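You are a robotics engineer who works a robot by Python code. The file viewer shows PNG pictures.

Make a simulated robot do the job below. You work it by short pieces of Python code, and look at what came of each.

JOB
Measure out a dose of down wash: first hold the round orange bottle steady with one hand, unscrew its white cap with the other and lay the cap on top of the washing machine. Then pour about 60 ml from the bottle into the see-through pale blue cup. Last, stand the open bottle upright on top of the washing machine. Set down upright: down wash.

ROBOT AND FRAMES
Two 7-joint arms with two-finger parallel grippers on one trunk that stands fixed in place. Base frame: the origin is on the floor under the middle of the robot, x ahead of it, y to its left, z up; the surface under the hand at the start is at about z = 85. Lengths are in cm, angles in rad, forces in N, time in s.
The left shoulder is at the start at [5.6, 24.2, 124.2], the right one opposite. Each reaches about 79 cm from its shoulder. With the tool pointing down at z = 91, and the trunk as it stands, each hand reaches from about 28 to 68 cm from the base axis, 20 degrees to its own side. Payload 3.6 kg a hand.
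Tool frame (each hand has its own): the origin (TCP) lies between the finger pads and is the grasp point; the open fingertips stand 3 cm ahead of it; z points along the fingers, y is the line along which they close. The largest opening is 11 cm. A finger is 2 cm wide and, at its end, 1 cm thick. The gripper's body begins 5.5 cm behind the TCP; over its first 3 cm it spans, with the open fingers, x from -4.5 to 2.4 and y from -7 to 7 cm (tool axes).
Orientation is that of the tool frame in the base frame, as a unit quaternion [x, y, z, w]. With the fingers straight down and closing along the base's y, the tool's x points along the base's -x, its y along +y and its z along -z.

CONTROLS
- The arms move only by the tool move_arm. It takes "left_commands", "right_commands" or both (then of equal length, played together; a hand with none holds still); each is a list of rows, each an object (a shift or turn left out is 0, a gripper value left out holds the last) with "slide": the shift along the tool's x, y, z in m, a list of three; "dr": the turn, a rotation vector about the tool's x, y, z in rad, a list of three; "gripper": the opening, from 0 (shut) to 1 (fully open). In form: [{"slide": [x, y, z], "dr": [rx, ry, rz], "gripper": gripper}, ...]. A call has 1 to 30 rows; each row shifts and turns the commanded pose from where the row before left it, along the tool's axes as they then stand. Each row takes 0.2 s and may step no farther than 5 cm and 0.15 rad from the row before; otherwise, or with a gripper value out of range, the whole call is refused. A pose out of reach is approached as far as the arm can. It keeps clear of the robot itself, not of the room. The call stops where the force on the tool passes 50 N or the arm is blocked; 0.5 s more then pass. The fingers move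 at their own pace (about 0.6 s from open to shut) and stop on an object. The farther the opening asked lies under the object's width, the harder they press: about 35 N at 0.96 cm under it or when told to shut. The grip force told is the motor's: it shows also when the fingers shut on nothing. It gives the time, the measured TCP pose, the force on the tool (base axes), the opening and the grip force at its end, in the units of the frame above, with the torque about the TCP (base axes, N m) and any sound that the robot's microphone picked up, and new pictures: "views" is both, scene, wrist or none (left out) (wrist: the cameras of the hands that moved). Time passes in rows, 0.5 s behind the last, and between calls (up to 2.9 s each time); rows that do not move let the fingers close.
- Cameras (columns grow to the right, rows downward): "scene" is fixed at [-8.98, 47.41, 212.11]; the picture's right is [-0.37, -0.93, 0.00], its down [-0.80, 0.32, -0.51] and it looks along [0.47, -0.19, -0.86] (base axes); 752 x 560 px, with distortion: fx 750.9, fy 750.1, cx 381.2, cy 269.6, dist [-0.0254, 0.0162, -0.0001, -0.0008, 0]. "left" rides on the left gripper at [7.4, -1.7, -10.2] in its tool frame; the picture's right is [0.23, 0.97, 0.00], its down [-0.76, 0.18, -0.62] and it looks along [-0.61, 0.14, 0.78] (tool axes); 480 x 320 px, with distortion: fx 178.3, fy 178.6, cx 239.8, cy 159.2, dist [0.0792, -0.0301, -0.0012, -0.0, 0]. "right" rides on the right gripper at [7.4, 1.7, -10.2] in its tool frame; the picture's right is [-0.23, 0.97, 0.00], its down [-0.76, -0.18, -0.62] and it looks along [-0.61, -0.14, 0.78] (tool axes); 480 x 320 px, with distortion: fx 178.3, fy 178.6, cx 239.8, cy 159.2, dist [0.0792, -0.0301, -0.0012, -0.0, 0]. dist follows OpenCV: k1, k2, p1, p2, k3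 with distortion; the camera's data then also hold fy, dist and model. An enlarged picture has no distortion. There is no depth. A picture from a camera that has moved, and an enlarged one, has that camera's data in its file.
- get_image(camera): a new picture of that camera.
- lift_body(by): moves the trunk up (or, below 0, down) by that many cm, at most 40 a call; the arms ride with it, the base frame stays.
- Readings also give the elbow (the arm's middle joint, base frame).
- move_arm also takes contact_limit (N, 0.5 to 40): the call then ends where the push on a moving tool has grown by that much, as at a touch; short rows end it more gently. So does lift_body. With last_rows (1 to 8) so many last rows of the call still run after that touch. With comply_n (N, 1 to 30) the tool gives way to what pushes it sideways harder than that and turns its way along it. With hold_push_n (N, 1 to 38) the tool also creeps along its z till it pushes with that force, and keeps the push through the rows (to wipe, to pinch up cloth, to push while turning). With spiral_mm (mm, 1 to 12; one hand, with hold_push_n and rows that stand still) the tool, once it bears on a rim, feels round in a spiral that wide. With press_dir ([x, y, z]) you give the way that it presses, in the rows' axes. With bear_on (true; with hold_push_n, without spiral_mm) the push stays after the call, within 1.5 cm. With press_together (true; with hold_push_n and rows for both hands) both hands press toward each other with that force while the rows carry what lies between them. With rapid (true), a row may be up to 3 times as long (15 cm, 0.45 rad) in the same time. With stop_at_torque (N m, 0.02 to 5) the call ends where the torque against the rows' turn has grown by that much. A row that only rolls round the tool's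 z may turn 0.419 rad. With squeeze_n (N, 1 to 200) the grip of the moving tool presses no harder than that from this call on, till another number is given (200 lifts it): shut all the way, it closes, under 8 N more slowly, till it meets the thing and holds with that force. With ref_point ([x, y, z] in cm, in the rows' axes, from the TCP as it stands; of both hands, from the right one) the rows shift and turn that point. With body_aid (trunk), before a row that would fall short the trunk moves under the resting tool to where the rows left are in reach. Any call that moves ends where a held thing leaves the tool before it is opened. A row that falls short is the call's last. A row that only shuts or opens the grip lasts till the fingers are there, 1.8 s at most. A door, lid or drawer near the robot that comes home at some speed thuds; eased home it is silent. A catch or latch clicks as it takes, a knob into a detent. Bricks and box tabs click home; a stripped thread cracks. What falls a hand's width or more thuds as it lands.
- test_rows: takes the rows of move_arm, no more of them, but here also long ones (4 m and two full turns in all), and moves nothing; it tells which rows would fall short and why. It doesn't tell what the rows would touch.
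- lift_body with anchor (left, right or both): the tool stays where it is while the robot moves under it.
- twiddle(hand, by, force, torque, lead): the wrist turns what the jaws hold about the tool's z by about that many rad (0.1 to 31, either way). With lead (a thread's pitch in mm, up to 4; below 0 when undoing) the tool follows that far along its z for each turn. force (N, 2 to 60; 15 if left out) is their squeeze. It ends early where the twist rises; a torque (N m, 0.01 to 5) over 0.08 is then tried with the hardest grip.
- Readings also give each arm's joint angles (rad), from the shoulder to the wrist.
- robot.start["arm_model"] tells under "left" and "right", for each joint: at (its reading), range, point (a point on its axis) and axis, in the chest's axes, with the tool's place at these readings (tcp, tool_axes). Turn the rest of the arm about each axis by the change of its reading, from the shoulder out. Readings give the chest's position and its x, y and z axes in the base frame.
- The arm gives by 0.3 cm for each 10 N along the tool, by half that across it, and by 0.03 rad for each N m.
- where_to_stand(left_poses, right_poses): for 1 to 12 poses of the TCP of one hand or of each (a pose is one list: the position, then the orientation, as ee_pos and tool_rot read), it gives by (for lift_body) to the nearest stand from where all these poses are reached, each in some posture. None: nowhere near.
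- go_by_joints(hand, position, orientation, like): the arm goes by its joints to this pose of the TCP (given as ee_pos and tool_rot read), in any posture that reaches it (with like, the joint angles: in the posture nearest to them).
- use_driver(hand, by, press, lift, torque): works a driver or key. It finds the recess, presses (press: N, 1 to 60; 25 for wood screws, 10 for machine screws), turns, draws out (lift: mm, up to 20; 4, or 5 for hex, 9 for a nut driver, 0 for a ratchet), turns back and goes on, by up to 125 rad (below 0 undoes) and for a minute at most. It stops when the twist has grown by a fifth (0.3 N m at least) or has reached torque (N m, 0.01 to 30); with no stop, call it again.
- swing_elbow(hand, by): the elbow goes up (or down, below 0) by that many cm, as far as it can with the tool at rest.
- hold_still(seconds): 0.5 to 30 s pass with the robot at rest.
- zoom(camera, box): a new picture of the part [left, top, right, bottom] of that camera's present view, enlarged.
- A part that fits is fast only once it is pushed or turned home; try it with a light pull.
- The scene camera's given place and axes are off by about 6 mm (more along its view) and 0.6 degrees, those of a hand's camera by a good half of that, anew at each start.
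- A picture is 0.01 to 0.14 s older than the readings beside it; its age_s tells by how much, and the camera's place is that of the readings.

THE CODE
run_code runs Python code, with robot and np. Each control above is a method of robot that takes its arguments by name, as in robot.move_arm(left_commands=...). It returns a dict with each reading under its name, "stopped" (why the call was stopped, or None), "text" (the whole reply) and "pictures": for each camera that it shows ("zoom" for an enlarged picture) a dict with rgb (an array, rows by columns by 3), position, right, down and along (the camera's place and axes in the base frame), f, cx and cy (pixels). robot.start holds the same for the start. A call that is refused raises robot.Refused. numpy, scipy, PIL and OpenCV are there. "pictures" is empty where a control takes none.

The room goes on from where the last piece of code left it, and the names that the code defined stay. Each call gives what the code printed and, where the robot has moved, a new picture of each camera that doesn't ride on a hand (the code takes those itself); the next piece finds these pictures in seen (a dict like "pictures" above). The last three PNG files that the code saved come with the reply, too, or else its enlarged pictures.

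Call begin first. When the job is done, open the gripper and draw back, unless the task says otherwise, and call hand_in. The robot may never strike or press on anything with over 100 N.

Request:
begin()

```text
The code runs in /workdir/runs/start0.
clock: 0.0
left_ee_pos: [40.36, 40.2, 125.28]
left_tool_rot: [0.0, 1.0, 0.0, 0.0]
left_ft_force: [0.7, -0.9, 1.0]
left_torque: [0.01, 0.0, 0.04]
left_width: 11.01
left_grip_force: 0.0
left_joint angles: [2.55, 1.18, -2.025, 1.742, 2.861, -2.403, 1.461]
left_elbow: [15.73, 52.26, 134.47]
right_ee_pos: [41.25, 0.67, 126.12]
right_tool_rot: [0.0, 1.0, 0.001, -0.001]
right_ft_force: [0.2, 0.0, 0.4]
right_torque: [0.01, 0.02, -0.01]
right_width: 11.02
right_grip_force: 0.0
right_joint angles: [2.278, 0.164, -1.665, 1.487, -1.639, 2.0, -2.491]
right_elbow: [31.46, -26.17, 141.74]
trunk travel left (down, up): [-35.7, 40.6]
chest position: [3.76, 0.07, 124.29]
chest axes: [[0.9948, 0.0, -0.1015], [0.0, 1.0, -0.0002], [0.1015, 0.0002, 0.9948]]
at 0 s; pictures: scene
```

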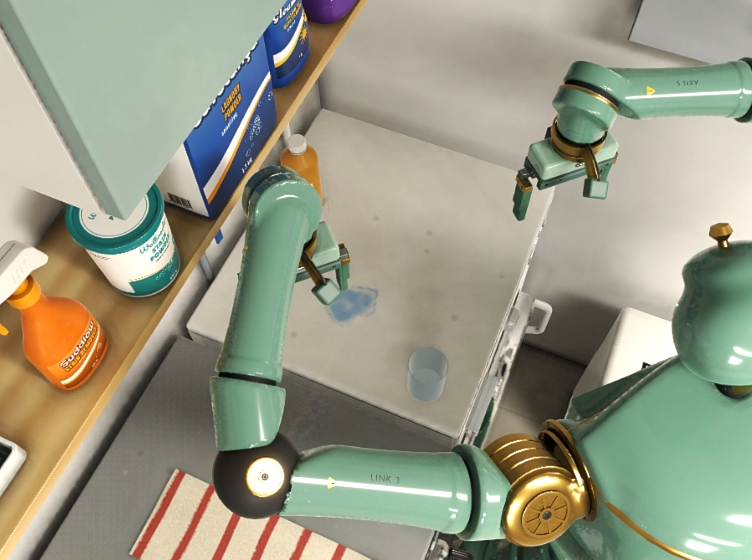

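```python
from PIL import Image
import json
def save(p,name,scale=1):
    im=Image.fromarray(np.asarray(p['rgb']).astype(np.uint8))
    if scale!=1: im=im.resize((int(im.width*scale),int(im.height*scale)),Image.LANCZOS)
    im.save(name)
print(robot.start.keys())
print(robot.start['arm_model'])
L=robot.get_image(camera='left'); R=robot.get_image(camera='right')
print(L['text'])
print({k:v for k,v in L['pictures']['left'].items() if k!='rgb'})
print({k:v for k,v in robot.start['pictures']['scene'].items() if k!='rgb'})
save(L['pictures']['left'],'l.png',2); save(R['pictures']['right'],'r.png',2)
z=robot.zoom(camera='scene',box=[240,100,480,420]); save(z['pictures']['zoom'],'z.png')
print({k:v for k,v in z['pictures']['zoom'].items() if k!='rgb'})
```

```text
dict_keys(['stopped', 'text', 'clock', 'left_ee_pos', 'left_tool_rot', 'left_ft_force', 'left_torque', 'left_width', 'left_grip_force', 'left_joint angles', 'left_elbow', 'right_ee_pos', 'right_tool_rot', 'right_ft_force', 'right_torque', 'right_width', 'right_grip_force', 'right_joint angles', 'right_elbow', 'trunk travel left (down, up)', 'chest position', 'chest axes', 'pictures', 'arm_model'])
{'left': {'at': [2.55028, 1.17914, -2.02406, 1.74131, 2.8599, -2.40314, 1.45997], 'range': [[-1.15192, 2.96706], [-0.40143, 2.56563], [-2.56563, 2.56563], [0.03491, 2.51327], [-2.86234, 2.86234], [-2.86234, 2.86234], [-3.00197, 3.00197]], 'point': [[1.94, 17.34, 0.03], [1.94, 24.15, 0.03], [3.93, 32.8, 2.99], [10.98, 51.98, 11.22], [19.18, 49.91, 15.91], [34.42, 40.21, 23.47], [34.99, 40.21, 18.0]], 'axis': [[0.0, -1.0, -0.0002], [-0.8305, -0.0001, 0.5571], [-0.2126, -0.9243, -0.3171], [0.5212, 0.1673, -0.8369], [-0.7785, 0.495, -0.3859], [-0.9071, -0.0967, 0.4097], [-0.1021, 0.0, 0.9948]], 'slides': [False, False, False, False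, False, False, False], 'tcp': [36.36, 40.21, 4.57], 'tool_axes': [[-0.9948, -0.0012, -0.1021], [-0.0012, 1.0, -0.0002], [0.1021, 0.0, -0.9948]]}, 'right': {'at': [2.27713, 0.16319, -1.66435, 1.4865, -1.63869, 2.0005, -2.49006], 'range': [[-1.15192, 2.96706], [-0.40143, 2.56563], [-2.56563, 2.56563], [0.03491, 2.51327], [-2.86234, 2.86234], [-2.86234, 2.86234], [-3.00197, 3.00197]], 'point': [[1.94, -17.39, 0.02], [1.94, -24.19, 0.02], [8.96, -25.72, 6.01], [25.89, -26.4, 20.11], [30.29, -18.22, 22.77], [35.11, 0.68, 24.5], [35.67, 0.69, 19.03]], 'axis': [[0.0, -1.0, -0.0002], [0.6494, 0.0002, -0.7604], [0.7503, -0.1626, 0.6408], [-0.6351, 0.092, 0.767], [0.2462, 0.9652, 0.0881], [-0.4721, 0.6888, -0.5501], [0.1008, 0.0007, -0.9949]], 'slides': [False, False, False, False, False, False, False], 'tcp': [37.03, 0.69, 5.6], 'tool_axes': [[-0.9949, -0.0001, -0.1008], [-0.0002, 1.0, 0.0006], [0.1008, 0.0007, -0.9949]]}}
taken
{'position': array([ 33.01,  38.47, 135.26]), 'right': array([-2.284e-01,  9.736e-01,  7.000e-04]), 'down': array([0.7618, 0.1783, 0.6227]), 'along': array([ 0.6061,  0.1427, -0.7825]), 'f': 178.3, 'cx': 239.8, 'cy': 159.2, 'fy': 178.6, 'dist': array([ 0.0792, -0.0301, -0.0012, -0.    ,  0.    ]), 'model': 'radial', 'age_s': 0.025}
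{'position': array([ -8.98,  47.41, 212.11]), 'right': array([-0.3717, -0.9283,  0.    ]), 'down': array([-0.7985,  0.3197, -0.5101]), 'along': array([ 0.4735, -0.1896, -0.8601]), 'f': 750.9, 'cx': 381.2, 'cy': 269.6, 'fy': 750.1, 'dist': array([-0.0254,  0.0162, -0.0001, -0.0008,  0.    ]), 'model': 'radial', 'age_s': 0.063}
{'position': array([ -8.98,  47.41, 212.11]), 'right': array([-0.3717, -0.9283,  0.    ]), 'down': array([-0.7985,  0.3197, -0.5101]), 'along': array([ 0.4735, -0.1896, -0.8601]), 'f': 1312.3, 'cx': 412.9, 'cy': 297.1, 'age_s': 0.063}
at 0 s; pictures: l.png, r.png, z.png
```

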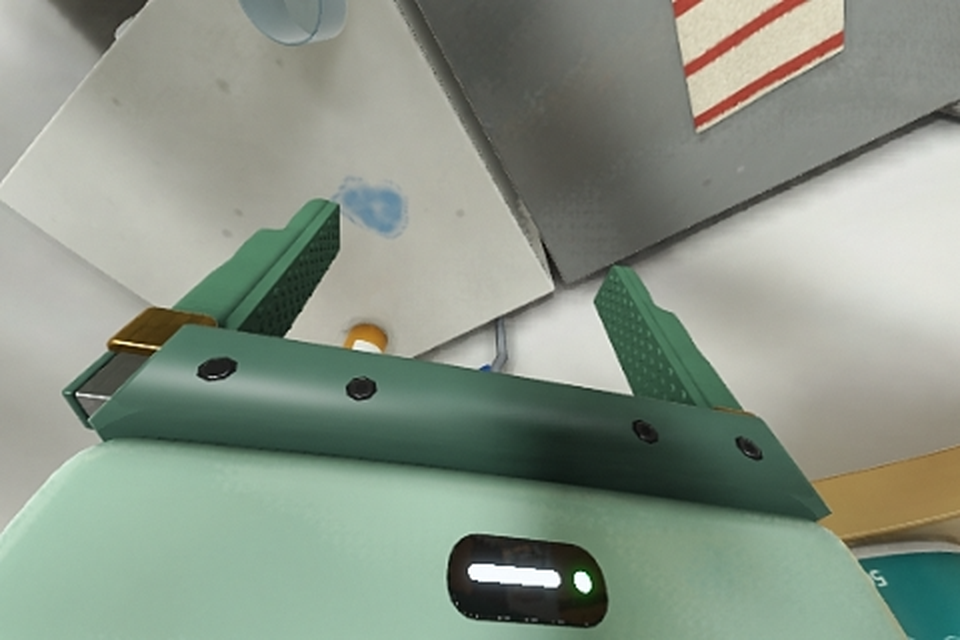

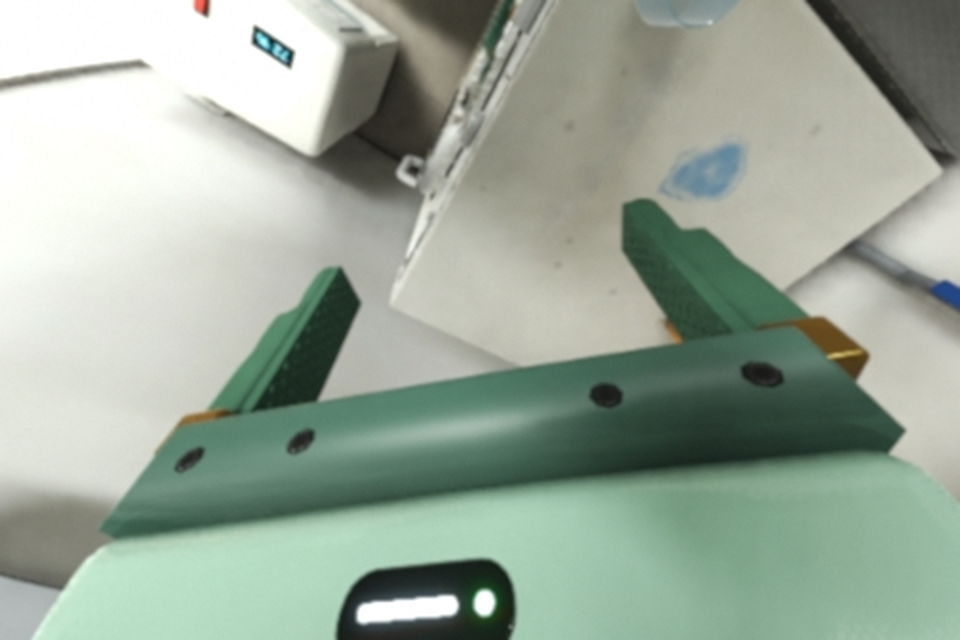

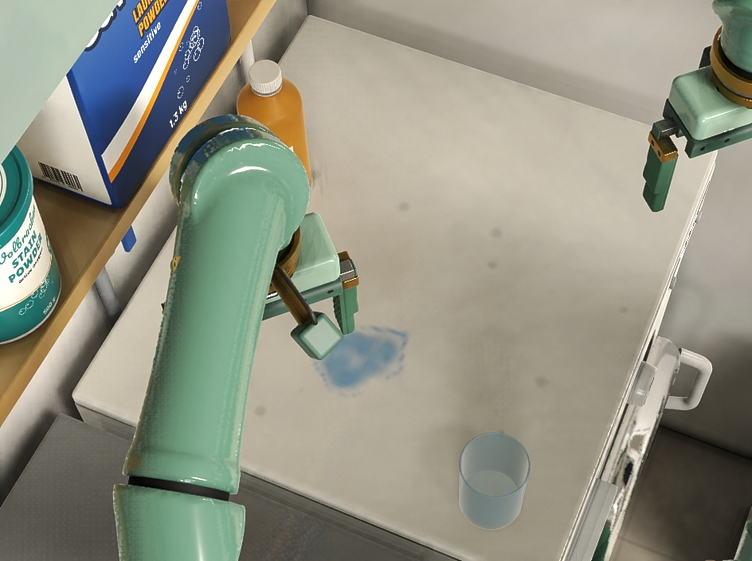

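```python
import cv2
from scipy.spatial.transform import Rotation as Rot, Slerp
np.set_printoptions(precision=3,suppress=True)
def ray(p,u,v):
    f=p['f']; fy=p.get('fy',f)
    if 'dist' in p:
        K=np.array([[f,0,p['cx']],[0,fy,p['cy']],[0,0,1.]])
        x,y=cv2.undistortPointsIter(np.array([[[u,v]]],float),K,np.array(p['dist'],float),None,None,(3,100,1e-9))[0,0]
    else: x,y=(u-p['cx'])/f,(v-p['cy'])/fy
    d=x*np.array(p['right'])+y*np.array(p['down'])+np.array(p['along'])
    return np.array(p['position'],float),d/np.linalg.norm(d)
def onz(p,u,v,z):
    o,d=ray(p,u,v); return o+d*(z-o[2])/d[2]
def proj(p,X):
    X=np.atleast_2d(np.array(X,float))-np.array(p['position'])
    c=np.stack([X@np.array(p['right']),X@np.array(p['down']),X@np.array(p['along'])],1)
    x=c[:,0]/c[:,2]; y=c[:,1]/c[:,2]
    if 'dist' in p:
        k1,k2,p1,p2,k3=p['dist']; r2=x*x+y*y; s=1+k1*r2+k2*r2*r2+k3*r2**3
        x,y=x*s+2*p1*x*y+p2*(r2+2*x*x), y*s+p1*(r2+2*y*y)+2*p2*x*y
    return np.stack([x*p['f']+p['cx'],y*p.get('fy',p['f'])+p['cy']],1)
def tri(rays):
    A=np.zeros((3,3));b=np.zeros(3)
    for o,d in rays:
        M=np.eye(3)-np.outer(d,d);A+=M;b+=M@o
    X=np.linalg.solve(A,b)
    return X,[np.linalg.norm(np.cross(X-o,d)) for o,d in rays]
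S0=robot.start['pictures']['scene']; Z0=z['pictures']['zoom']; L0=L['pictures']['left']; R0=R['pictures']['right']
for n,uv in dict(c1=(323,109),c2=(556,178),c3=(455,440),c4=(187,330)).items(): print(n,onz(S0,*uv,85))
print('c4 tri',tri([ray(Z0,73,396),ray(L0,554/2,289/2),ray(R0,942/2,170/2)]))
print('c2 tri',tri([ray(Z0,718,138),ray(L0,-2/2,195/2),ray(R0,389/2,303/2)]))
print('stain',tri([ray(Z0,358,358),ray(L0,376/2,207/2),ray(R0,708/2,172/2)]))
print('spot',tri([ray(Z0,261,411),ray(L0,460/2,213/2),ray(R0,816/2,130/2)]))
print('cup bottom',onz(Z0,492,498,85.3))
for zz in (92,94,96): print('cup top',onz(Z0,495,464,zz))
print('bottle base L',onz(L0,367/2,338/2,85))
for zz in (100,103,106,109): print('cap',onz(Z0,265,73,zz))
z=robot.zoom(camera='scene',box=[250,120,350,220]); save(z['pictures']['zoom'],'z.png'); Z1=z['pictures']['zoom']
z=robot.zoom(camera='scene',box=[380,325,475,420]); save(z['pictures']['zoom'],'z2.png'); Z2=z['pictures']['zoom']
```

```text
c1 [105.044  15.896  85.   ]
c2 [ 68.221 -23.549  85.   ]
c3 [24.247 20.289 85.   ]
c4 [62.294 58.205 85.   ]
c4 tri (array([62.412, 57.951, 86.045]), [np.float64(0.09546097524683049), np.float64(0.09446492584295486), np.float64(0.01652977961318709)])
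c2 tri (array([ 67.56 , -22.845,  83.993]), [np.float64(1.1786849401271566), np.float64(0.6386983140539009), np.float64(0.7141216881801795)])
stain (array([55.325, 28.435, 86.133]), [np.float64(0.4043688724846364), np.float64(0.44066554728204826), np.float64(0.12991070389242512)])
spot (array([53.192, 40.09 , 86.343]), [np.float64(0.24512111198138434), np.float64(0.3013768491055075), np.float64(0.10899439915630603)])
cup bottom [35.469 20.835 85.3  ]
cup top [36.298 20.528 92.   ]
cup top [35.544 20.976 94.   ]
cup top [34.79  21.424 96.   ]
bottle base L [81.291 28.221 85.   ]
cap [ 85.546  27.167 100.   ]
cap [ 83.017  27.709 103.   ]
cap [ 80.487  28.251 106.   ]
cap [ 77.958  28.792 109.   ]
at 0 s; pictures: z.png, z2.png
```

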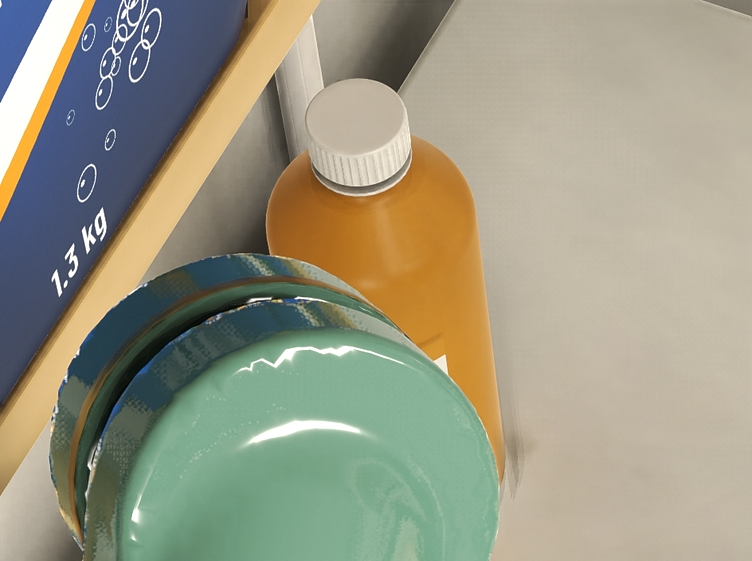

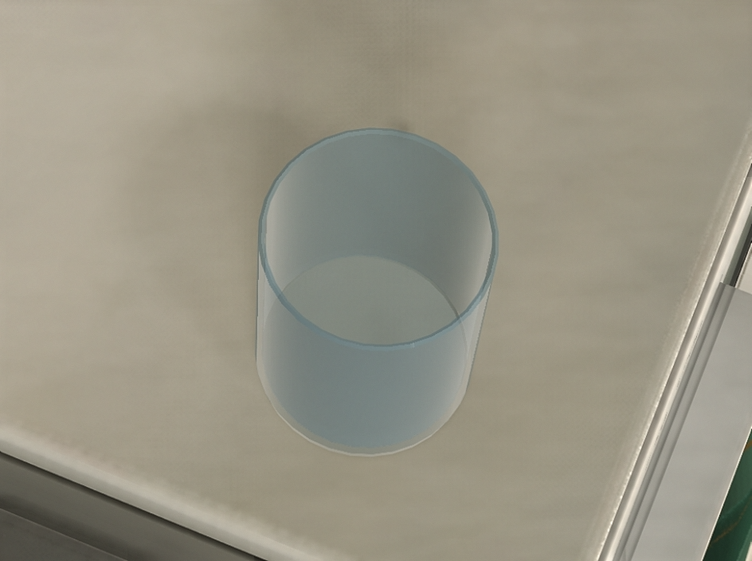

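```python
ST=dict(robot.start)
def upd(r):
    global ST
    for k,v in r.items():
        if k not in('pictures',): ST[k]=v
    return r
def pose(h): return np.array(ST[h+'_ee_pos'],float), Rot.from_quat(ST[h+'_tool_rot'])
def mkR(zdir,xhint):
    zz=np.array(zdir,float); zz/=np.linalg.norm(zz)
    x=np.array(xhint,float); x-=zz*(x@zz); x/=np.linalg.norm(x)
    return Rot.from_matrix(np.stack([x,np.cross(zz,x),zz],1))
def rows_between(p0,R0_,p1,R1,step=3.0,astep=0.12,n=None):
    ang=(R0_.inv()*R1).magnitude(); d=np.linalg.norm(p1-p0)
    if n is None: n=max(1,int(np.ceil(max(d/step,ang/astep))))
    rv=(R0_.inv()*R1).as_rotvec()
    rows=[]
    for i in range(n):
        Ri=R0_*Rot.from_rotvec(rv*i/n)
        rows.append({'slide':list(map(float,Ri.inv().apply((p1-p0)/n)/100)),'dr':list(map(float,rv/n))})
    return rows
def path_rows(h,way,step=3.0,astep=0.12,start=None):
    p,Rr=start if start is not None else pose(h); rows=[]
    for p1,R1 in way:
        p1=p if p1 is None else np.array(p1,float); R1=Rr if R1 is None else R1
        rows+=rows_between(p,Rr,p1,R1,step,astep); p,Rr=p1,R1
    return rows
def brief(h,r=None):
    r=r or ST
    p,Rr=pose(h); M=Rr.as_matrix()
    print(h,'t',ST['clock'],'pos',p,'x',M[:,0],'z',M[:,2],'w',ST[h+'_width'],'gf',ST[h+'_grip_force'],'F',ST[h+'_ft_force'],'T',ST[h+'_torque'],'\n   q',ST[h+'_joint angles'],'elb',ST[h+'_elbow'],'stopped',r.get('stopped'))
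def go(h,way,step=3.0,astep=0.12,**kw):
    rows=path_rows(h,way,step,astep)
    for i in range(0,len(rows),30):
        r=upd(robot.move_arm(**{h+'_commands':rows[i:i+30]},**kw))
        if r['stopped']: print('STOP',r['text']); break
    brief(h,r)
    for ln in r['text'].split('\n'):
        if 'sound' in ln or 'short' in ln or 'heard' in ln: print('  !',ln)
    return r
def test(h,way,start=None):
    rows=path_rows(h,way,step=10,astep=0.3,start=start)
    print(robot.test_rows(**{h+'_commands':rows})['text'])
def pic(c): return robot.get_image(camera=c)['pictures'][c]
def dirv(yaw,pitch): 
    a,b=np.radians([yaw,pitch]); return np.array([np.cos(a)*np.cos(b),np.sin(a)*np.cos(b),np.sin(b)])
Rv=mkR(dirv(25,-40),[0,0,-1])
test('right',[([48,0,122],Rv)])
for yaw in (0,-15,-30):
  for pit in (0,-20):
    Rg=mkR(dirv(yaw,pit),[0,0,1])
    print(yaw,pit,robot.where_to_stand(left_poses=[[81,28,96]+list(Rg.as_quat())])['text'])
```

```text
every row is in reach
0 0 by: -30.0
0 -20 by: -30.0
-15 0 by: -30.0
-15 -20 by: -30.0
-30 0 by: -30.0
-30 -20 by: -30.0
at 0 s; pictures: scene
```

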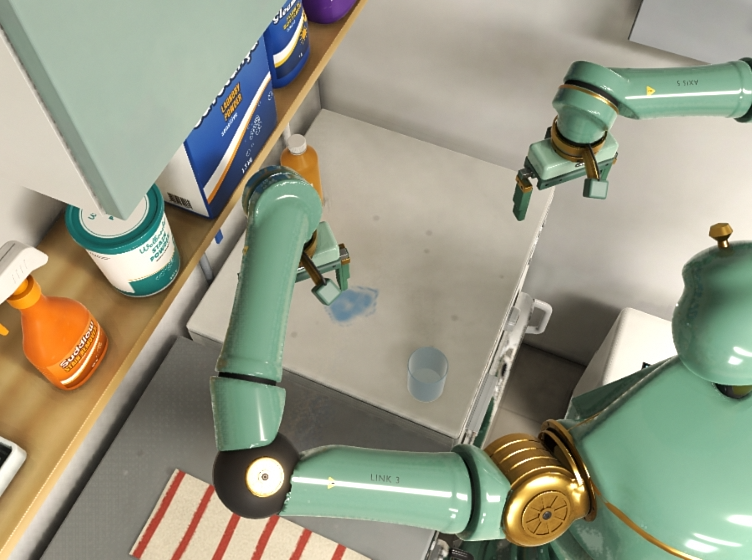

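```python
r=go('right',[([48,0,122],Rv)])
R1=pic('right'); save(R1,'r.png',2)
```

```text
right t 2.4 pos [ 47.77   0.12 122.03] x [-0.58  -0.273 -0.768] z [ 0.696  0.324 -0.641] w 11.02 gf 0.1 F [0.5, 0.2, 0.1] T [-0.01, -0.01, -0.07] 
   q [2.166, 0.433, -1.737, 2.075, -2.405, 1.337, -2.107] elb [31.68, -34.68, 138.03] stopped None
at 2 s; pictures: scene, r.png
```

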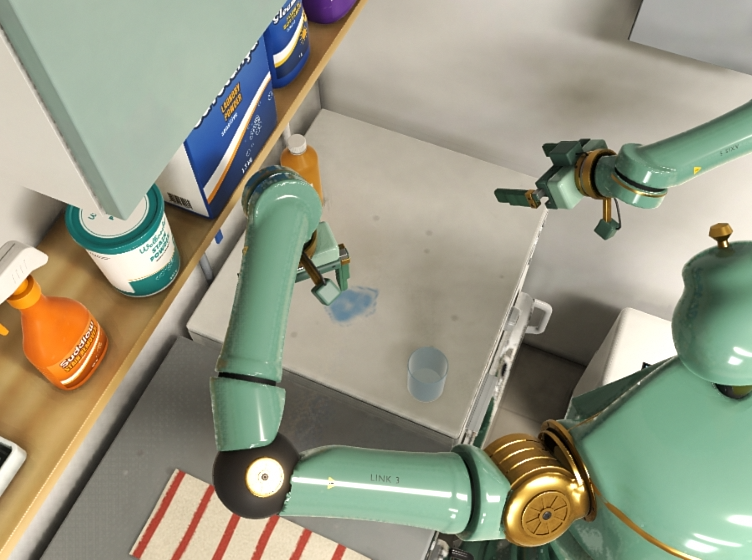

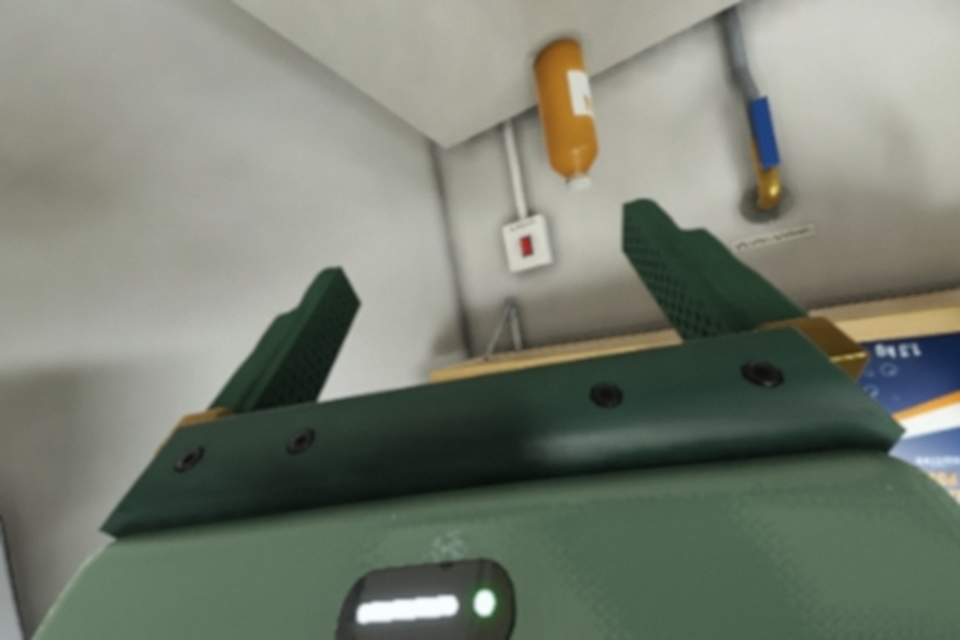

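```python
print('cap top',tri([ray(Z1,357,117),ray(R1,580/2,187/2)]))
print('c1',tri([ray(Z0,308,16),ray(R1,447/2,147/2)]))
print('box corner',tri([ray(S0,212,217),ray(R1,858/2,345/2)]))
# shelf edge: intersect planes
def plane(p,a,b):
    o,d1=ray(p,*a);_,d2=ray(p,*b);n=np.cross(d1,d2);return o,n/np.linalg.norm(n)
o,n=plane(S0,(360,0),(0,555))
for uv in ((432,372),(660,337),(950,300)):
    oo,d=ray(R1,uv[0]/2,uv[1]/2); print('shelf',oo+d*((o-oo)@n)/(d@n))
z=robot.zoom(camera='right',box=[230,5,340,110]); save(z['pictures']['zoom'],'z.png'); Z3=z['pictures']['zoom']
AM=robot.start['arm_model']
def fk(h,q,chest=None):
    m=AM[h]; T=np.eye(4); pts=[]
    for i in range(7):
        Ri=Rot.from_rotvec(np.array(m['axis'][i])*(q[i]-m['at'][i])).as_matrix(); p=np.array(m['point'][i])
        pts.append(T[:3,:3]@p+T[:3,3])
        Ti=np.eye(4);Ti[:3,:3]=Ri;Ti[:3,3]=p-Ri@p; T=T@Ti
    tcp=T[:3,:3]@np.array(m['tcp'])+T[:3,3]; Rt=T[:3,:3]@np.array(m['tool_axes']).T
    cp,ca=chest if chest is not None else (np.array(ST['chest position']),np.array(ST['chest axes']).T)
    return ca@tcp+cp, ca@Rt, np.array([ca@p+cp for p in pts])
for h in('left','right'): print(fk(h,ST[h+'_joint angles']))
print(ST['chest position'],ST['chest axes'])
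```

```text
cap top (array([ 80.864,  28.374, 104.967]), [np.float64(0.5934963398059929), np.float64(0.593496339806015)])
c1 (array([104.418,  16.627,  85.471]), [np.float64(0.3058245995114629), np.float64(0.30582459951146634)])
box corner (array([ 58.105,  45.051, 128.395]), [np.float64(4.370101904455691), np.float64(4.370101904455685)])
shelf [ 94.902   4.883 128.047]
shelf [ 71.201  29.071 127.17 ]
shelf [ 55.216  44.943 127.19 ]
(array([ 40.368,  40.334, 125.113]), array([[-1.   , -0.002, -0.001],
       [-0.002,  1.   , -0.002],
       [ 0.001, -0.002, -1.   ]]), array([[  5.673,  17.43 , 124.128],
       [  5.673,  24.24 , 124.126],
       [  7.949,  32.894, 126.86 ],
       [ 15.789,  52.086, 134.309],
       [ 24.43 ,  50.039, 138.138],
       [ 40.382,  40.378, 144.111],
       [ 40.386,  40.366, 138.612]]))
(array([ 47.841,   0.135, 121.991]), array([[-0.58 , -0.422,  0.697],
       [-0.273,  0.907,  0.322],
       [-0.768, -0.003, -0.641]]), array([[  5.672, -17.3  , 124.128],
       [  5.672, -24.1  , 124.13 ],
       [ 13.145, -28.033, 128.152],
       [ 31.899, -34.581, 137.706],
       [ 34.573, -25.303, 137.364],
       [ 34.602,  -5.986, 134.162],
       [ 38.431,  -4.206, 130.641]]))
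[3.74, 0.09, 124.3] [[0.9948, 0.0, -0.1014], [0.0, 1.0, -0.0003], [0.1014, 0.0003, 0.9948]]
at 2 s; pictures: z.png
```

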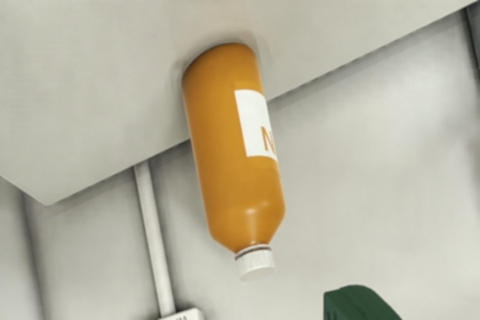

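```python
CH={0:(np.array(ST['chest position']),np.array(ST['chest axes']).T)}
r=upd(robot.lift_body(by=-10)); print(r['text'])
CH[-10]=(np.array(ST['chest position']),np.array(ST['chest axes']).T)
```

```text
clock: 4.2
left_ee_pos: [40.45, 40.21, 115.16]
left_tool_rot: [-0.001, 1.0, 0.0, 0.002]
left_ft_force: [-0.3, 0.7, 0.3]
left_torque: [0.0, -0.01, -0.01]
left_width: 11.01
left_grip_force: 0.2
left_joint angles: [2.951, 1.201, -2.353, 1.855, 2.852, -2.286, 1.384]
left_elbow: [15.34, 52.88, 125.94]
right_ee_pos: [47.75, 0.22, 112.19]
right_tool_rot: [-0.196, 0.884, 0.091, 0.414]
right_ft_force: [-0.6, -0.5, 0.0]
right_torque: [0.0, 0.0, 0.0]
right_width: 11.02
right_grip_force: 0.1
right_joint angles: [2.328, 0.426, -1.768, 2.171, -2.393, 1.346, -2.002]
right_elbow: [33.99, -34.37, 129.84]
trunk travel left (down, up): [-25.7, 50.6]
chest position: [6.71, 0.04, 114.51]
chest axes: [[0.9825, 0.0, -0.186], [-0.0001, 1.0, -0.0001], [0.186, 0.0001, 0.9825]]
at 4 s; pictures: scene
```

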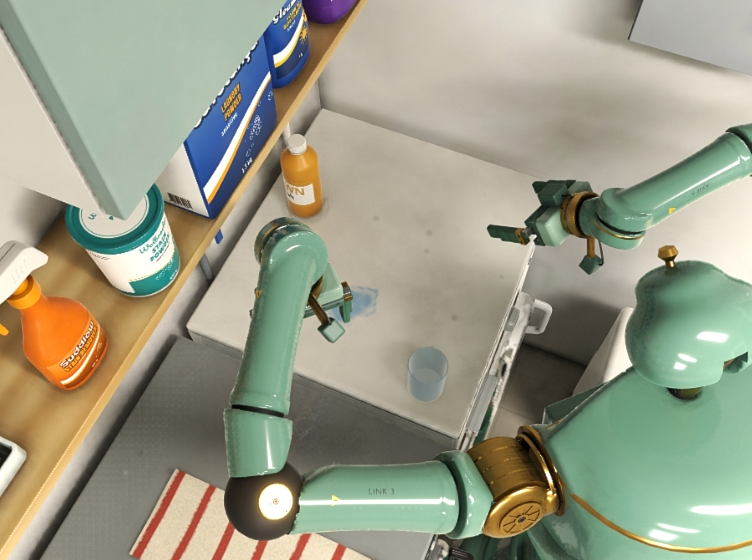

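```python
z=robot.zoom(camera='scene',box=[250,125,350,225]); save(z['pictures']['zoom'],'z.png'); Z4=z['pictures']['zoom']
from scipy.optimize import least_squares
def chest_at(d):
    # d: total lift (cm), linear model
    a=np.arcsin(0.1015)+(np.arcsin(0.186)-np.arcsin(0.1015))*(-d/10)
    return np.array([3.76+0.295*(-d),0.05,124.3+0.98*d]),Rot.from_rotvec([0,a,0]).as_matrix()
rng=np.random.default_rng(0)
def ik(h,p,Rr,chest=None,q0=None,w=0.0,elb=None):
    lim=np.array(AM[h]['range']); lo,hi=lim[:,0]+0.03,lim[:,1]-0.03
    q0=np.clip(np.array(q0,float),lo+1e-4,hi-1e-4); M=Rr.as_matrix(); p=np.array(p,float)
    def f(q):
        t,Rm,pts=fk(h,q,chest)
        e=[t-p,20*Rot.from_matrix(M.T@Rm).as_rotvec(),w*(q-q0)]
        if elb is not None: e.append(0.02*(pts[3]-elb))
        return np.concatenate(e)
    s=least_squares(f,q0,bounds=(lo,hi),max_nfev=60)
    t,Rm,pts=fk(h,s.x,chest)
    return s.x,np.linalg.norm(f(s.x)[:6]),pts
def iks(h,p,Rr,chest=None,n=12,elb=None):
    lim=np.array(AM[h]['range']); out=[]
    for i in range(n):
        q,e,pts=ik(h,p,Rr,chest,rng.uniform(lim[:,0],lim[:,1]),0.001,elb)
        if e<0.15 and not any(np.abs(q-o[0]).max()<0.3 for o in out): out.append((q,pts[3]))
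    return out
import time; t0=time.time()
for d in (-10,-16):
  for yaw,pit in((0,0),(-10,0),(0,-15)):
    for up in (1,):
        print('d',d,'yaw',yaw,'pit',pit,'up',up)
        for q,e in iks('left',[81,28.3,94],mkR(dirv(yaw,pit),[0,0,up]),chest_at(d),10,elb=np.array([35,40,115])): print('   ',q,e)
print(time.time()-t0)
```

```text
d -10 yaw 0 pit 0 up 1
    [ 1.646  0.392 -2.254  0.836  2.388  0.782  2.479] [ 37.923  34.018 109.028]
    [ 1.527 -0.307  1.911  0.833 -2.832  0.8   -2.535] [ 38.152  17.404 106.219]
    [ 0.997  0.116 -0.09   0.833 -2.832  0.08  -0.204] [33.089 27.556 94.897]
    [ 1.478  0.465 -1.783  0.836 -0.573 -0.653 -0.542] [ 36.483  35.642 105.555]
    [ 1.435  0.471 -1.671  0.836  2.202  0.619  2.214] [ 36.141  35.775 104.678]
d -10 yaw -10 pit 0 up 1
    [ 1.557  0.465 -2.021  0.77  -0.937 -0.591 -0.029] [ 36.838  35.852 107.138]
    [ 1.701 -0.082  2.536  0.769  0.212 -1.014  0.91 ] [ 39.66   23.298 110.017]
    [ 1.701 -0.082  2.536  0.768  2.812  1.014 -2.774] [ 39.66   23.3   110.014]
    [ 1.124  0.385 -0.729  0.767  0.565  0.095 -2.972] [33.795 34.118 98.38 ]
    [ 1.647  0.41  -2.313  0.77   2.035  0.696  2.889] [ 37.685  34.664 108.949]
d -10 yaw 0 pit -15 up 1
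    [ 1.844 -0.187  2.536  0.927  0.059 -0.624  0.875] [ 39.672  20.048 114.458]
d -16 yaw 0 pit 0 up 1
    [ 0.996  0.043  0.076  1.137  0.36  -0.39   2.972] [33.898 25.791 87.567]
    [ 1.753  0.584 -1.989  1.138  2.481  0.775  2.1  ] [ 37.751  39.184 105.49 ]
    [ 1.945  0.46  -2.43   1.138  2.546  0.882  2.384] [ 39.2    36.339 109.925]
    [ 1.939  0.467 -2.412  1.138 -0.138 -0.878 -0.309] [ 39.139  36.506 109.756]
d -16 yaw -10 pit 0 up 1
    [ 1.774  0.614 -2.045  1.091  2.185  0.596  2.498] [ 37.296  40.055 105.928]
    [ 1.958  0.48  -2.502  1.091 -0.496 -0.775  0.003] [ 38.868  37.075 110.112]
    [ 1.949  0.491 -2.474  1.091  2.238  0.764  2.727] [ 38.771  37.317 109.883]
    [ 1.044  0.333 -0.319  1.089  0.795 -0.29   2.972] [33.761 33.563 89.573]
    [ 1.107  0.456 -0.58   1.09  -2.832  0.2    0.313] [33.876 36.515 91.54 ]
d -16 yaw 0 pit -15 up 1
    [ 1.103 -0.107  0.322  1.17   0.287 -0.835  2.972] [35.851 21.809 90.123]
    [ 2.018  0.502 -2.352  1.171  0.189 -0.576 -0.796] [ 38.515  37.408 112.063]
    [ 1.791  0.618 -1.871  1.171  0.286 -0.601 -1.288] [ 37.382  40.016 106.868]
16.55220890045166
at 4 s; pictures: z.png
```

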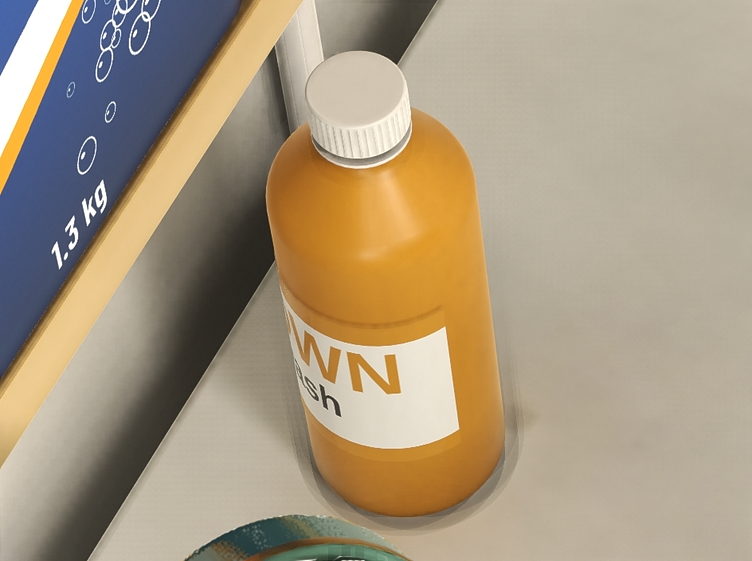

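```python
def circ(c,r,n=60): 
    a=np.linspace(0,2*np.pi,n); return np.array(c)+r*np.stack([np.cos(a),np.sin(a),0*a],1)
def overlay(p,curves,name,scale=1):
    im=np.asarray(p['rgb']).astype(np.uint8).copy()
    if scale!=1: im=cv2.resize(im,None,fx=scale,fy=scale,interpolation=cv2.INTER_CUBIC)
    for c in curves:
        uv=(proj(p,c)+0.5)*scale-0.5
        cv2.polylines(im,[np.round(uv*16).astype(np.int32)],False,(255,0,0),1,cv2.LINE_AA,4)
    Image.fromarray(im).save(name)
def fitcirc(p,pts,z):
    P=np.array([onz(p,u,v,z)[:2] for u,v in pts])
    s=np.linalg.lstsq(np.c_[2*P,np.ones(len(P))],(P**2).sum(1),rcond=None)[0]
    return s[:2],np.sqrt(s[2]+s[:2]@s[:2])
for zz in (85.5,86,86.5): print('base',zz,fitcirc(Z4,[(312,462),(330,488),(370,511),(415,516),(460,506),(490,483),(504,455)],zz))
for zz in (104,105,106): print('cap',zz,fitcirc(Z4,[(305,92),(320,63),(357,51),(392,62),(408,90),(392,118),(357,128),(320,118)],zz))
for zz in (85.5,86,86.5): print('cupbase',zz,fitcirc(Z2,[(257,365),(275,415),(310,444),(365,457),(420,443),(455,412),(468,380)],zz))
for zz in (93,94,95): print('cuprim',zz,fitcirc(Z2,[(259,235),(290,163),(375,128),(460,160),(498,240),(465,316),(380,350),(295,318)],zz))
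print('wall thing',tri([ray(S0,630,40),ray(R1,1,260)]))
Rg=mkR(dirv(0,-10),[0,0,1])
for P in ([62,28,108],[68,28.3,96.8],[81,28.3,94.5]):
    q,e,pts=ik('left',P,Rg,None,[1.9,0.8,-1.9,1.4,0,-0.8,-0.8],0.001,np.array([30,48,118])); print(P,q,e,pts[3],pts[5])
qa=np.array(ST['left_joint angles']); qb=ik('left',[62,28,108],Rg,None,[1.9,0.8,-1.9,1.4,0,-0.8,-0.8],0.001,np.array([30,48,118]))[0]
for s in np.linspace(0,1,11):
    t,M,pts=fk('left',qa+(qb-qa)*s); print(round(s,1),t,'z',M[:,2],'cam',t+M@[7.4,-1.7,-10.2],'wr',pts[5],'el',pts[3])
```

```text
base 85.5 (array([81.517, 27.941]), np.float64(3.712410224944941))
base 86 (array([81.16 , 28.018]), np.float64(3.6977494152776154))
base 86.5 (array([80.802, 28.095]), np.float64(3.6830886056044347))
cap 104 (array([82.34 , 27.855]), np.float64(1.6942367426716194))
cap 105 (array([81.496, 28.036]), np.float64(1.678565327050666))
cap 106 (array([80.651, 28.217]), np.float64(1.662893911434421))
cupbase 85.5 (array([35.295, 21.141]), np.float64(3.273390990729788))
cupbase 86 (array([35.12 , 21.245]), np.float64(3.2604639273433595))
cupbase 86.5 (array([34.945, 21.349]), np.float64(3.2475368639570856))
cuprim 93 (array([35.874, 20.809]), np.float64(3.4866641576268096))
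cuprim 94 (array([35.497, 21.032]), np.float64(3.4573915175661654))
cuprim 95 (array([35.121, 21.255]), np.float64(3.428118877505435))
wall thing (array([ 62.069, -23.44 , 128.359]), [np.float64(0.309329594680235), np.float64(0.30932959468023363)])
[62, 28, 108] [ 2.107  1.043 -2.093  2.099  0.387 -1.151 -1.044] 0.0023842928178396433 [ 25.924  49.864 118.943] [ 43.289  28.004 111.283]
[68, 28.3, 96.8] [ 1.907  0.809 -2.251  1.738  0.051 -1.063 -0.682] 0.001910287393221119 [ 31.806  45.189 115.822] [ 49.287  28.31  100.088]
[81, 28.3, 94.5] [ 1.659  0.477 -2.043  0.929 -0.162 -0.562 -0.735] 0.009942177115550723 [ 37.251  36.197 110.017] [62.28  28.313 97.792]
0.0 [ 40.373  40.275 115.038] z [ 0.005 -0.002 -1.   ] cam [ 32.923  38.584 125.202] wr [ 40.274  40.31  134.036] el [ 15.391  52.527 125.691]
0.1 [ 43.105  41.397 113.206] z [ 0.089  0.125 -0.988] cam [ 34.647  39.775 122.561] wr [ 41.414  39.013 131.978] el [ 16.509  52.295 125.547]
0.2 [ 45.927  42.364 111.743] z [ 0.186  0.244 -0.952] cam [ 36.63   41.177 120.335] wr [ 42.386  37.724 129.822] el [ 17.645  52.055 125.289]
0.3 [ 48.816  42.993 110.665] z [ 0.297  0.344 -0.891] cam [ 38.936  42.557 118.657] wr [ 43.179  36.444 127.585] el [ 18.789  51.807 124.914]
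0.4 [ 51.716  43.097 109.945] z [ 0.417  0.416 -0.808] cam [ 41.572  43.608 117.595] wr [ 43.785  35.178 125.285] el [ 19.927  51.551 124.418]
0.5 [ 54.532  42.519 109.514] z [ 0.544  0.452 -0.707] cam [ 44.454  43.99  117.127] wr [ 44.197  33.927 122.941] el [ 21.047  51.288 123.801]
0.6 [ 57.129  41.145 109.271] z [ 0.669  0.444 -0.595] cam [ 47.391  43.392 117.133] wr [ 44.41   32.695 120.575] el [ 22.136  51.017 123.063]
0.7 [ 59.345  38.933 109.103] z [ 0.785  0.392 -0.48 ] cam [ 50.087  41.607 117.4  ] wr [ 44.425  31.485 118.205] el [ 23.181  50.739 122.204]
0.8 [ 61.001  35.917 108.896] z [ 0.882  0.296 -0.367] cam [ 52.186  38.592 117.661] wr [ 44.24   30.297 115.853] el [ 24.169  50.454 121.229]
0.9 [ 61.932  32.211 108.552] z [ 0.951  0.162 -0.263] cam [ 53.329  34.505 117.63 ] wr [ 43.86   29.136 113.539] el [ 25.087  50.163 120.14 ]
1.0 [ 62.001  27.999 107.999] z [ 0.985 -0.    -0.174] cam [ 53.241  29.699 117.058] wr [ 43.289  28.004 111.283] el [ 25.924  49.864 118.943]
at 4 s; pictures: none, as the robot has not moved
```

```python
r=upd(robot.go_by_joints(hand='left',position=[62,28,108],orientation=list(map(float,Rg.as_quat())),like=list(map(float,qb))))
brief('left',r); print(ST['chest position'])
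L1=pic('left'); save(L1,'l.png',2)
```

```text
left t 7.5 pos [ 61.99  28.01 108.06] x [0.176 0.003 0.984] z [ 0.984 -0.    -0.176] w 11.01 gf 0.0 F [-0.1, 0.4, 0.0] T [-0.02, 0.04, 0.0] 
   q [2.089, 1.056, -2.051, 2.108, 0.41, -1.159, -1.073] elb [25.84, 49.9, 118.16] stopped None
[6.89, -0.04, 114.19]
at 7 s; pictures: scene, l.png
```

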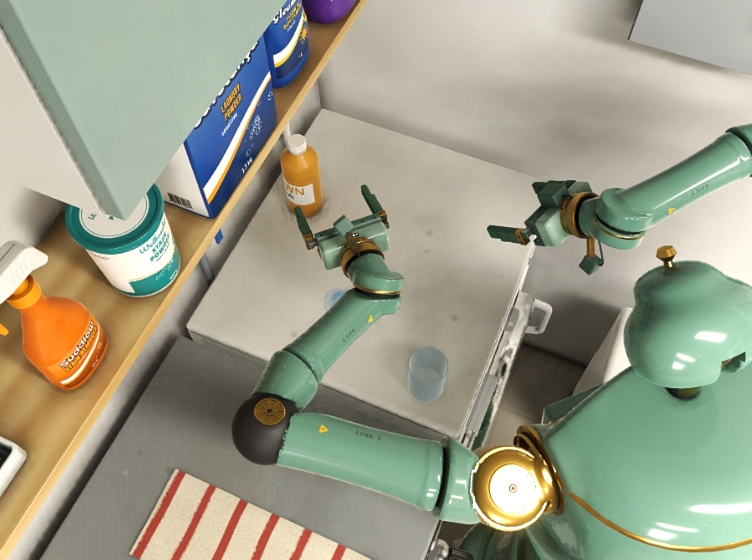

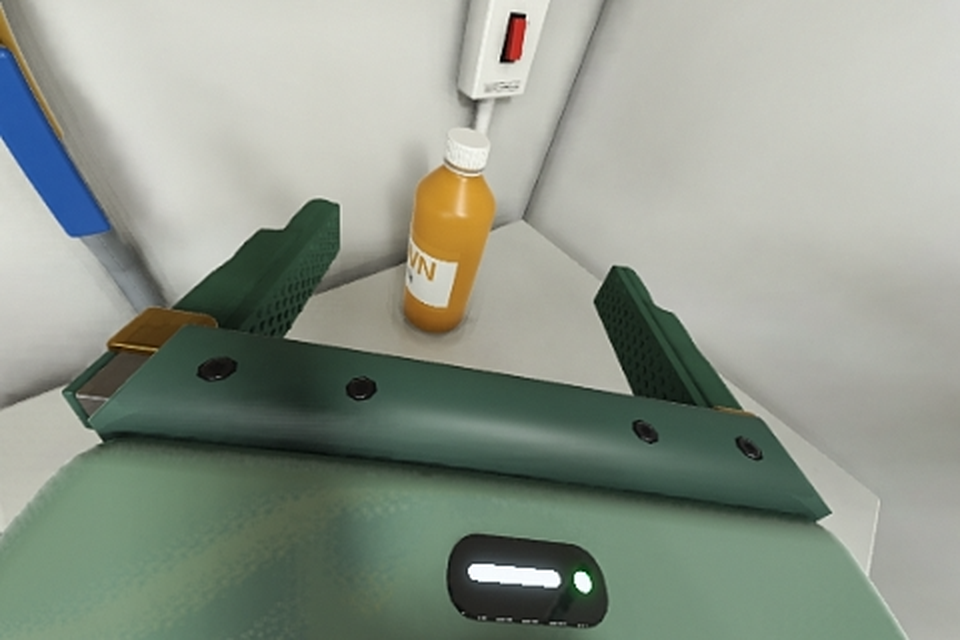

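```python
print('tap',tri([ray(R1,758/2,98/2),ray(L1,88/2,232/2)]))
print('cap',tri([ray(Z4,357,90),ray(L1,468/2,137/2),ray(Z3,259,272)]))
r=go('left',[([70,28.2,96.5],Rg)],step=2.5)
L2=pic('left')
B=np.array([81.2,28.1])
overlay(L2,[circ([*B,85.7],3.7),circ([*B,99],3.7),circ([*B,105.2],1.68)],'l.png',2)
R2=pic('right'); overlay(R2,[circ([*B,85.7],3.7),circ([*B,99],3.7),circ([*B,105.2],1.68)],'r.png',2)
test('left',[([81.2,28.1,94.5],Rg)])
```

```text
tap (array([70.135, 49.515, 99.136]), [np.float64(0.3688520699485569), np.float64(0.36885206994854025)])
cap (array([ 80.703,  28.659, 105.612]), [np.float64(0.5342122805008811), np.float64(0.5228724490606558), np.float64(0.5114859521347421)])
left t 9.3 pos [70.01 28.12 96.44] x [ 0.176 -0.004  0.984] z [ 0.984  0.005 -0.176] w 11.01 gf 0.0 F [-1.1, 0.2, 0.1] T [0.01, -0.01, 0.0] 
   q [1.758, 0.827, -2.023, 1.656, 0.042, -0.984, -0.86] elb [32.08, 45.54, 112.68] stopped None
every row is in reach
at 9 s; pictures: scene, l.png, r.png
```

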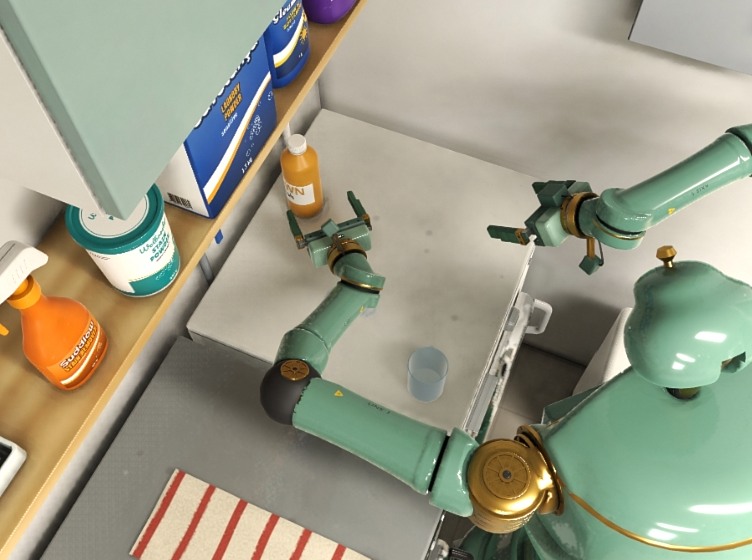

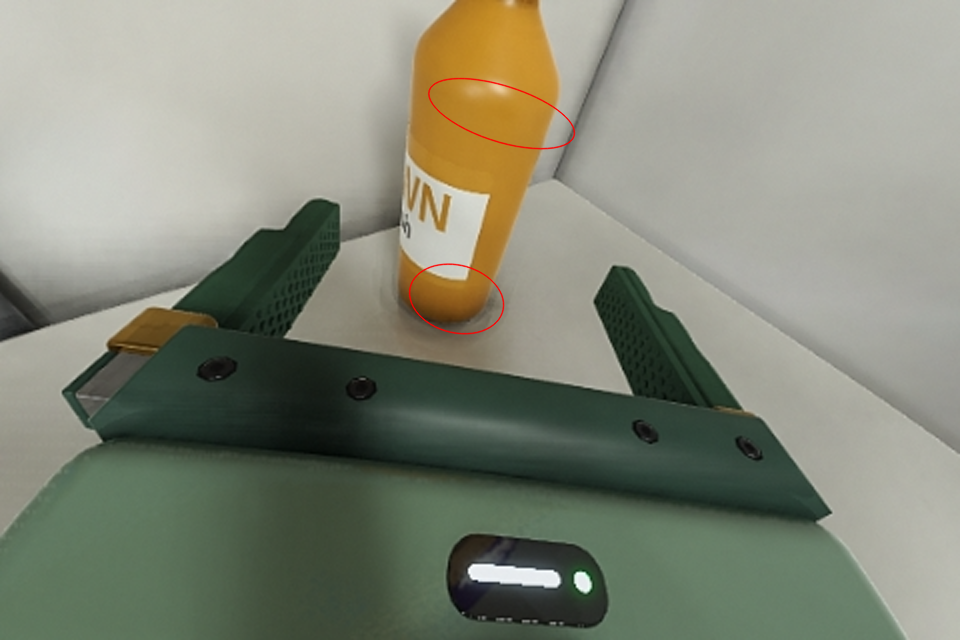

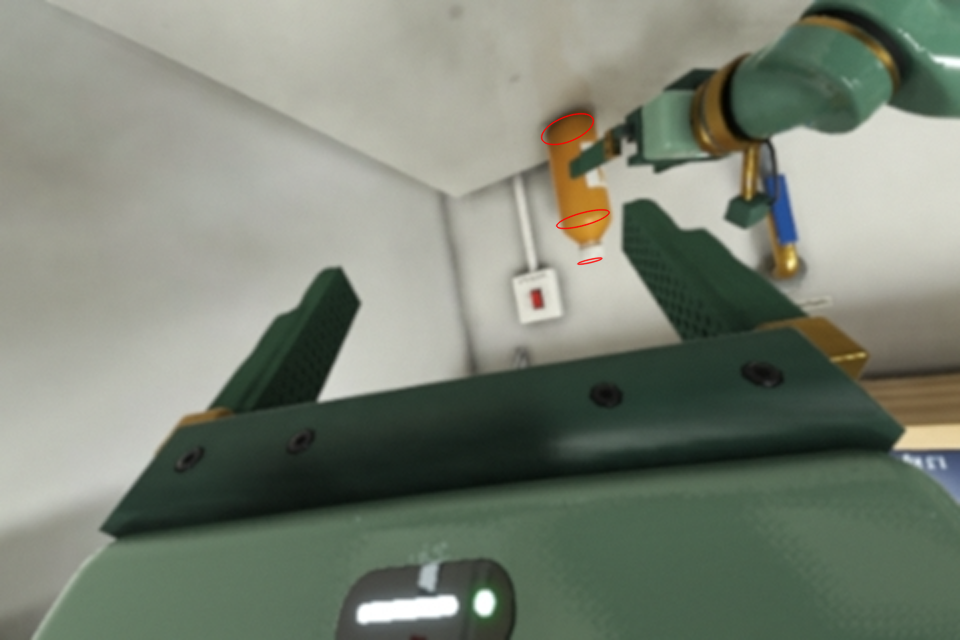

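```python
def toolcam(p,h):
    t,Rr=pose(h); q=dict(p); Ri=Rr.inv()
    q['position']=Ri.apply(np.array(p['position'])-t)
    for k in('right','down','along'): q[k]=Ri.apply(p[k])
    return q
LT=toolcam(L2,'left'); RT=toolcam(R2,'right')
for uv in ((340,205),(340,247),(611,267),(594,300)): print('L',onz(LT,(uv[0]+.5)/2-.5,(uv[1]+.5)/2-.5,3))
for uv in ((342,267),(360,302),(623,205),(623,247)): print('R',onz(RT,(uv[0]+.5)/2-.5,(uv[1]+.5)/2-.5,3))
def sil_res(p,uv,c,r):
    o,d=ray(p,*uv); n=np.array([-d[1],d[0]]);n/=np.linalg.norm(n); return abs((np.array(c)-o[:2])@n)-r
h2=lambda a:[((u+.5)/2-.5,(v+.5)/2-.5) for u,v in a]
obs=[(L2,h2([(413,75),(406,160),(399,265),(553,115),(530,180),(497,275)])),(Z3,[(184,95),(208,228),(260,65),(284,200)]),(L1,h2([(415,195),(405,290),(494,215),(468,300)]))]
s=least_squares(lambda x:[sil_res(p,uv,x[:2],x[2]) for p,l in obs for uv in l],[81,29,3.7]); print(s.x,s.fun)
z=robot.zoom(camera='scene',box=[260,125,400,265]); Z5=z['pictures']['zoom']
t,Rr=pose('left')
overlay(Z5,[t+Rr.apply([[-1,s_*5.5,-2],[-1,s_*5.5,3],[1,s_*5.5,3],[1,s_*5.5,-2]]) for s_ in(1,-1)],'z.png')
```

```text
L [ 1.248 -5.67   3.   ]
L [-0.495 -5.701  3.   ]
L [1.134 5.234 3.   ]
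L [-0.577  5.267  3.   ]
R [ 1.311 -5.536  3.   ]
R [-0.521 -5.598  3.   ]
R [1.334 5.842 3.   ]
R [-0.427  5.883  3.   ]
[81.465 29.151  3.518] [-0.07   0.021  0.047 -0.028 -0.047 -0.045  0.044  0.091  0.161  0.025
 -0.115 -0.058  0.022 -0.048]
at 9 s; pictures: z.png
```

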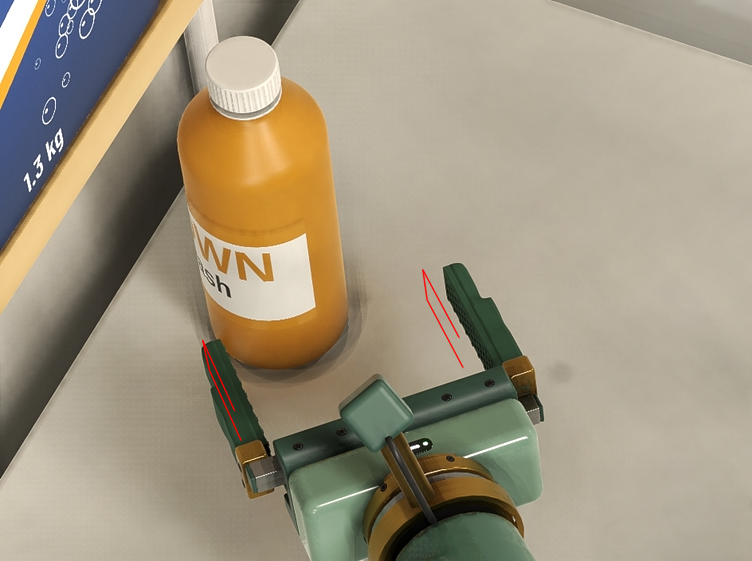

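```python
CAL=[(Z5,pose('left'),11.01)]
r=go('left',[([73,28.9,95.8],Rg)],step=2)
r=go('left',[([81.4,28.9,94.5],Rg)],step=1.0,contact_limit=4)
L3=pic('left'); save(L3,'l.png',2)
z=robot.zoom(camera='scene',box=[250,125,375,250]); Z6=z['pictures']['zoom']; save(Z6,'z.png'); CAL.append((Z6,pose('left'),11.01))
r=upd(robot.hold_still(seconds=5)); print(r['text']); F_empty=np.array(r['left_ft_force']); T_empty=np.array(r['left_torque'])
```

```text
left t 10.2 pos [73.08 28.87 95.84] x [ 0.168 -0.002  0.986] z [ 0.986 -0.004 -0.168] w 11.01 gf 0.2 F [-0.1, 0.1, -0.1] T [0.05, 0.03, 0.02] 
   q [1.73, 0.77, -2.011, 1.492, -0.035, -0.862, -0.836] elb [33.15, 44.0, 111.91] stopped None
left t 14.7 pos [81.18 29.04 94.54] x [0.178 0.003 0.984] z [ 0.984 -0.003 -0.178] w 11.01 gf 0.0 F [0.4, 0.0, 0.5] T [-0.01, 0.03, 0.03] 
   q [1.651, 0.494, -2.005, 0.916, -0.188, -0.524, -0.761] elb [37.01, 36.43, 109.8] stopped None
clock: 19.7
left_ee_pos: [81.18, 29.03, 94.53]
left_tool_rot: [0.767, 0.001, 0.641, 0.002]
left_ft_force: [0.0, 0.5, 0.4]
left_mean force: [0.07, -0.05, 0.09]
left_torque: [0.01, -0.01, 0.03]
left_width: 11.01
left_grip_force: 0.0
left_joint angles: [1.651, 0.494, -2.005, 0.916, -0.188, -0.524, -0.761]
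left_elbow: [37.01, 36.43, 109.8]
right_ee_pos: [47.96, 0.04, 111.99]
right_tool_rot: [-0.196, 0.884, 0.09, 0.414]
right_ft_force: [0.4, -0.4, 0.4]
right_mean force: [-0.01, -0.03, 0.1]
right_torque: [0.04, 0.01, -0.03]
right_width: 11.02
right_grip_force: 0.0
right_joint angles: [2.34, 0.428, -1.77, 2.173, -2.382, 1.342, -2.002]
right_elbow: [33.67, -34.66, 129.51]
trunk travel left (down, up): [-25.7, 50.6]
chest position: [6.93, 0.08, 114.38]
chest axes: [[0.9818, 0.0, -0.1897], [0.0, 1.0, -0.0001], [0.1897, 0.0001, 0.9818]]
at 20 s; pictures: scene, l.png, z.png
```

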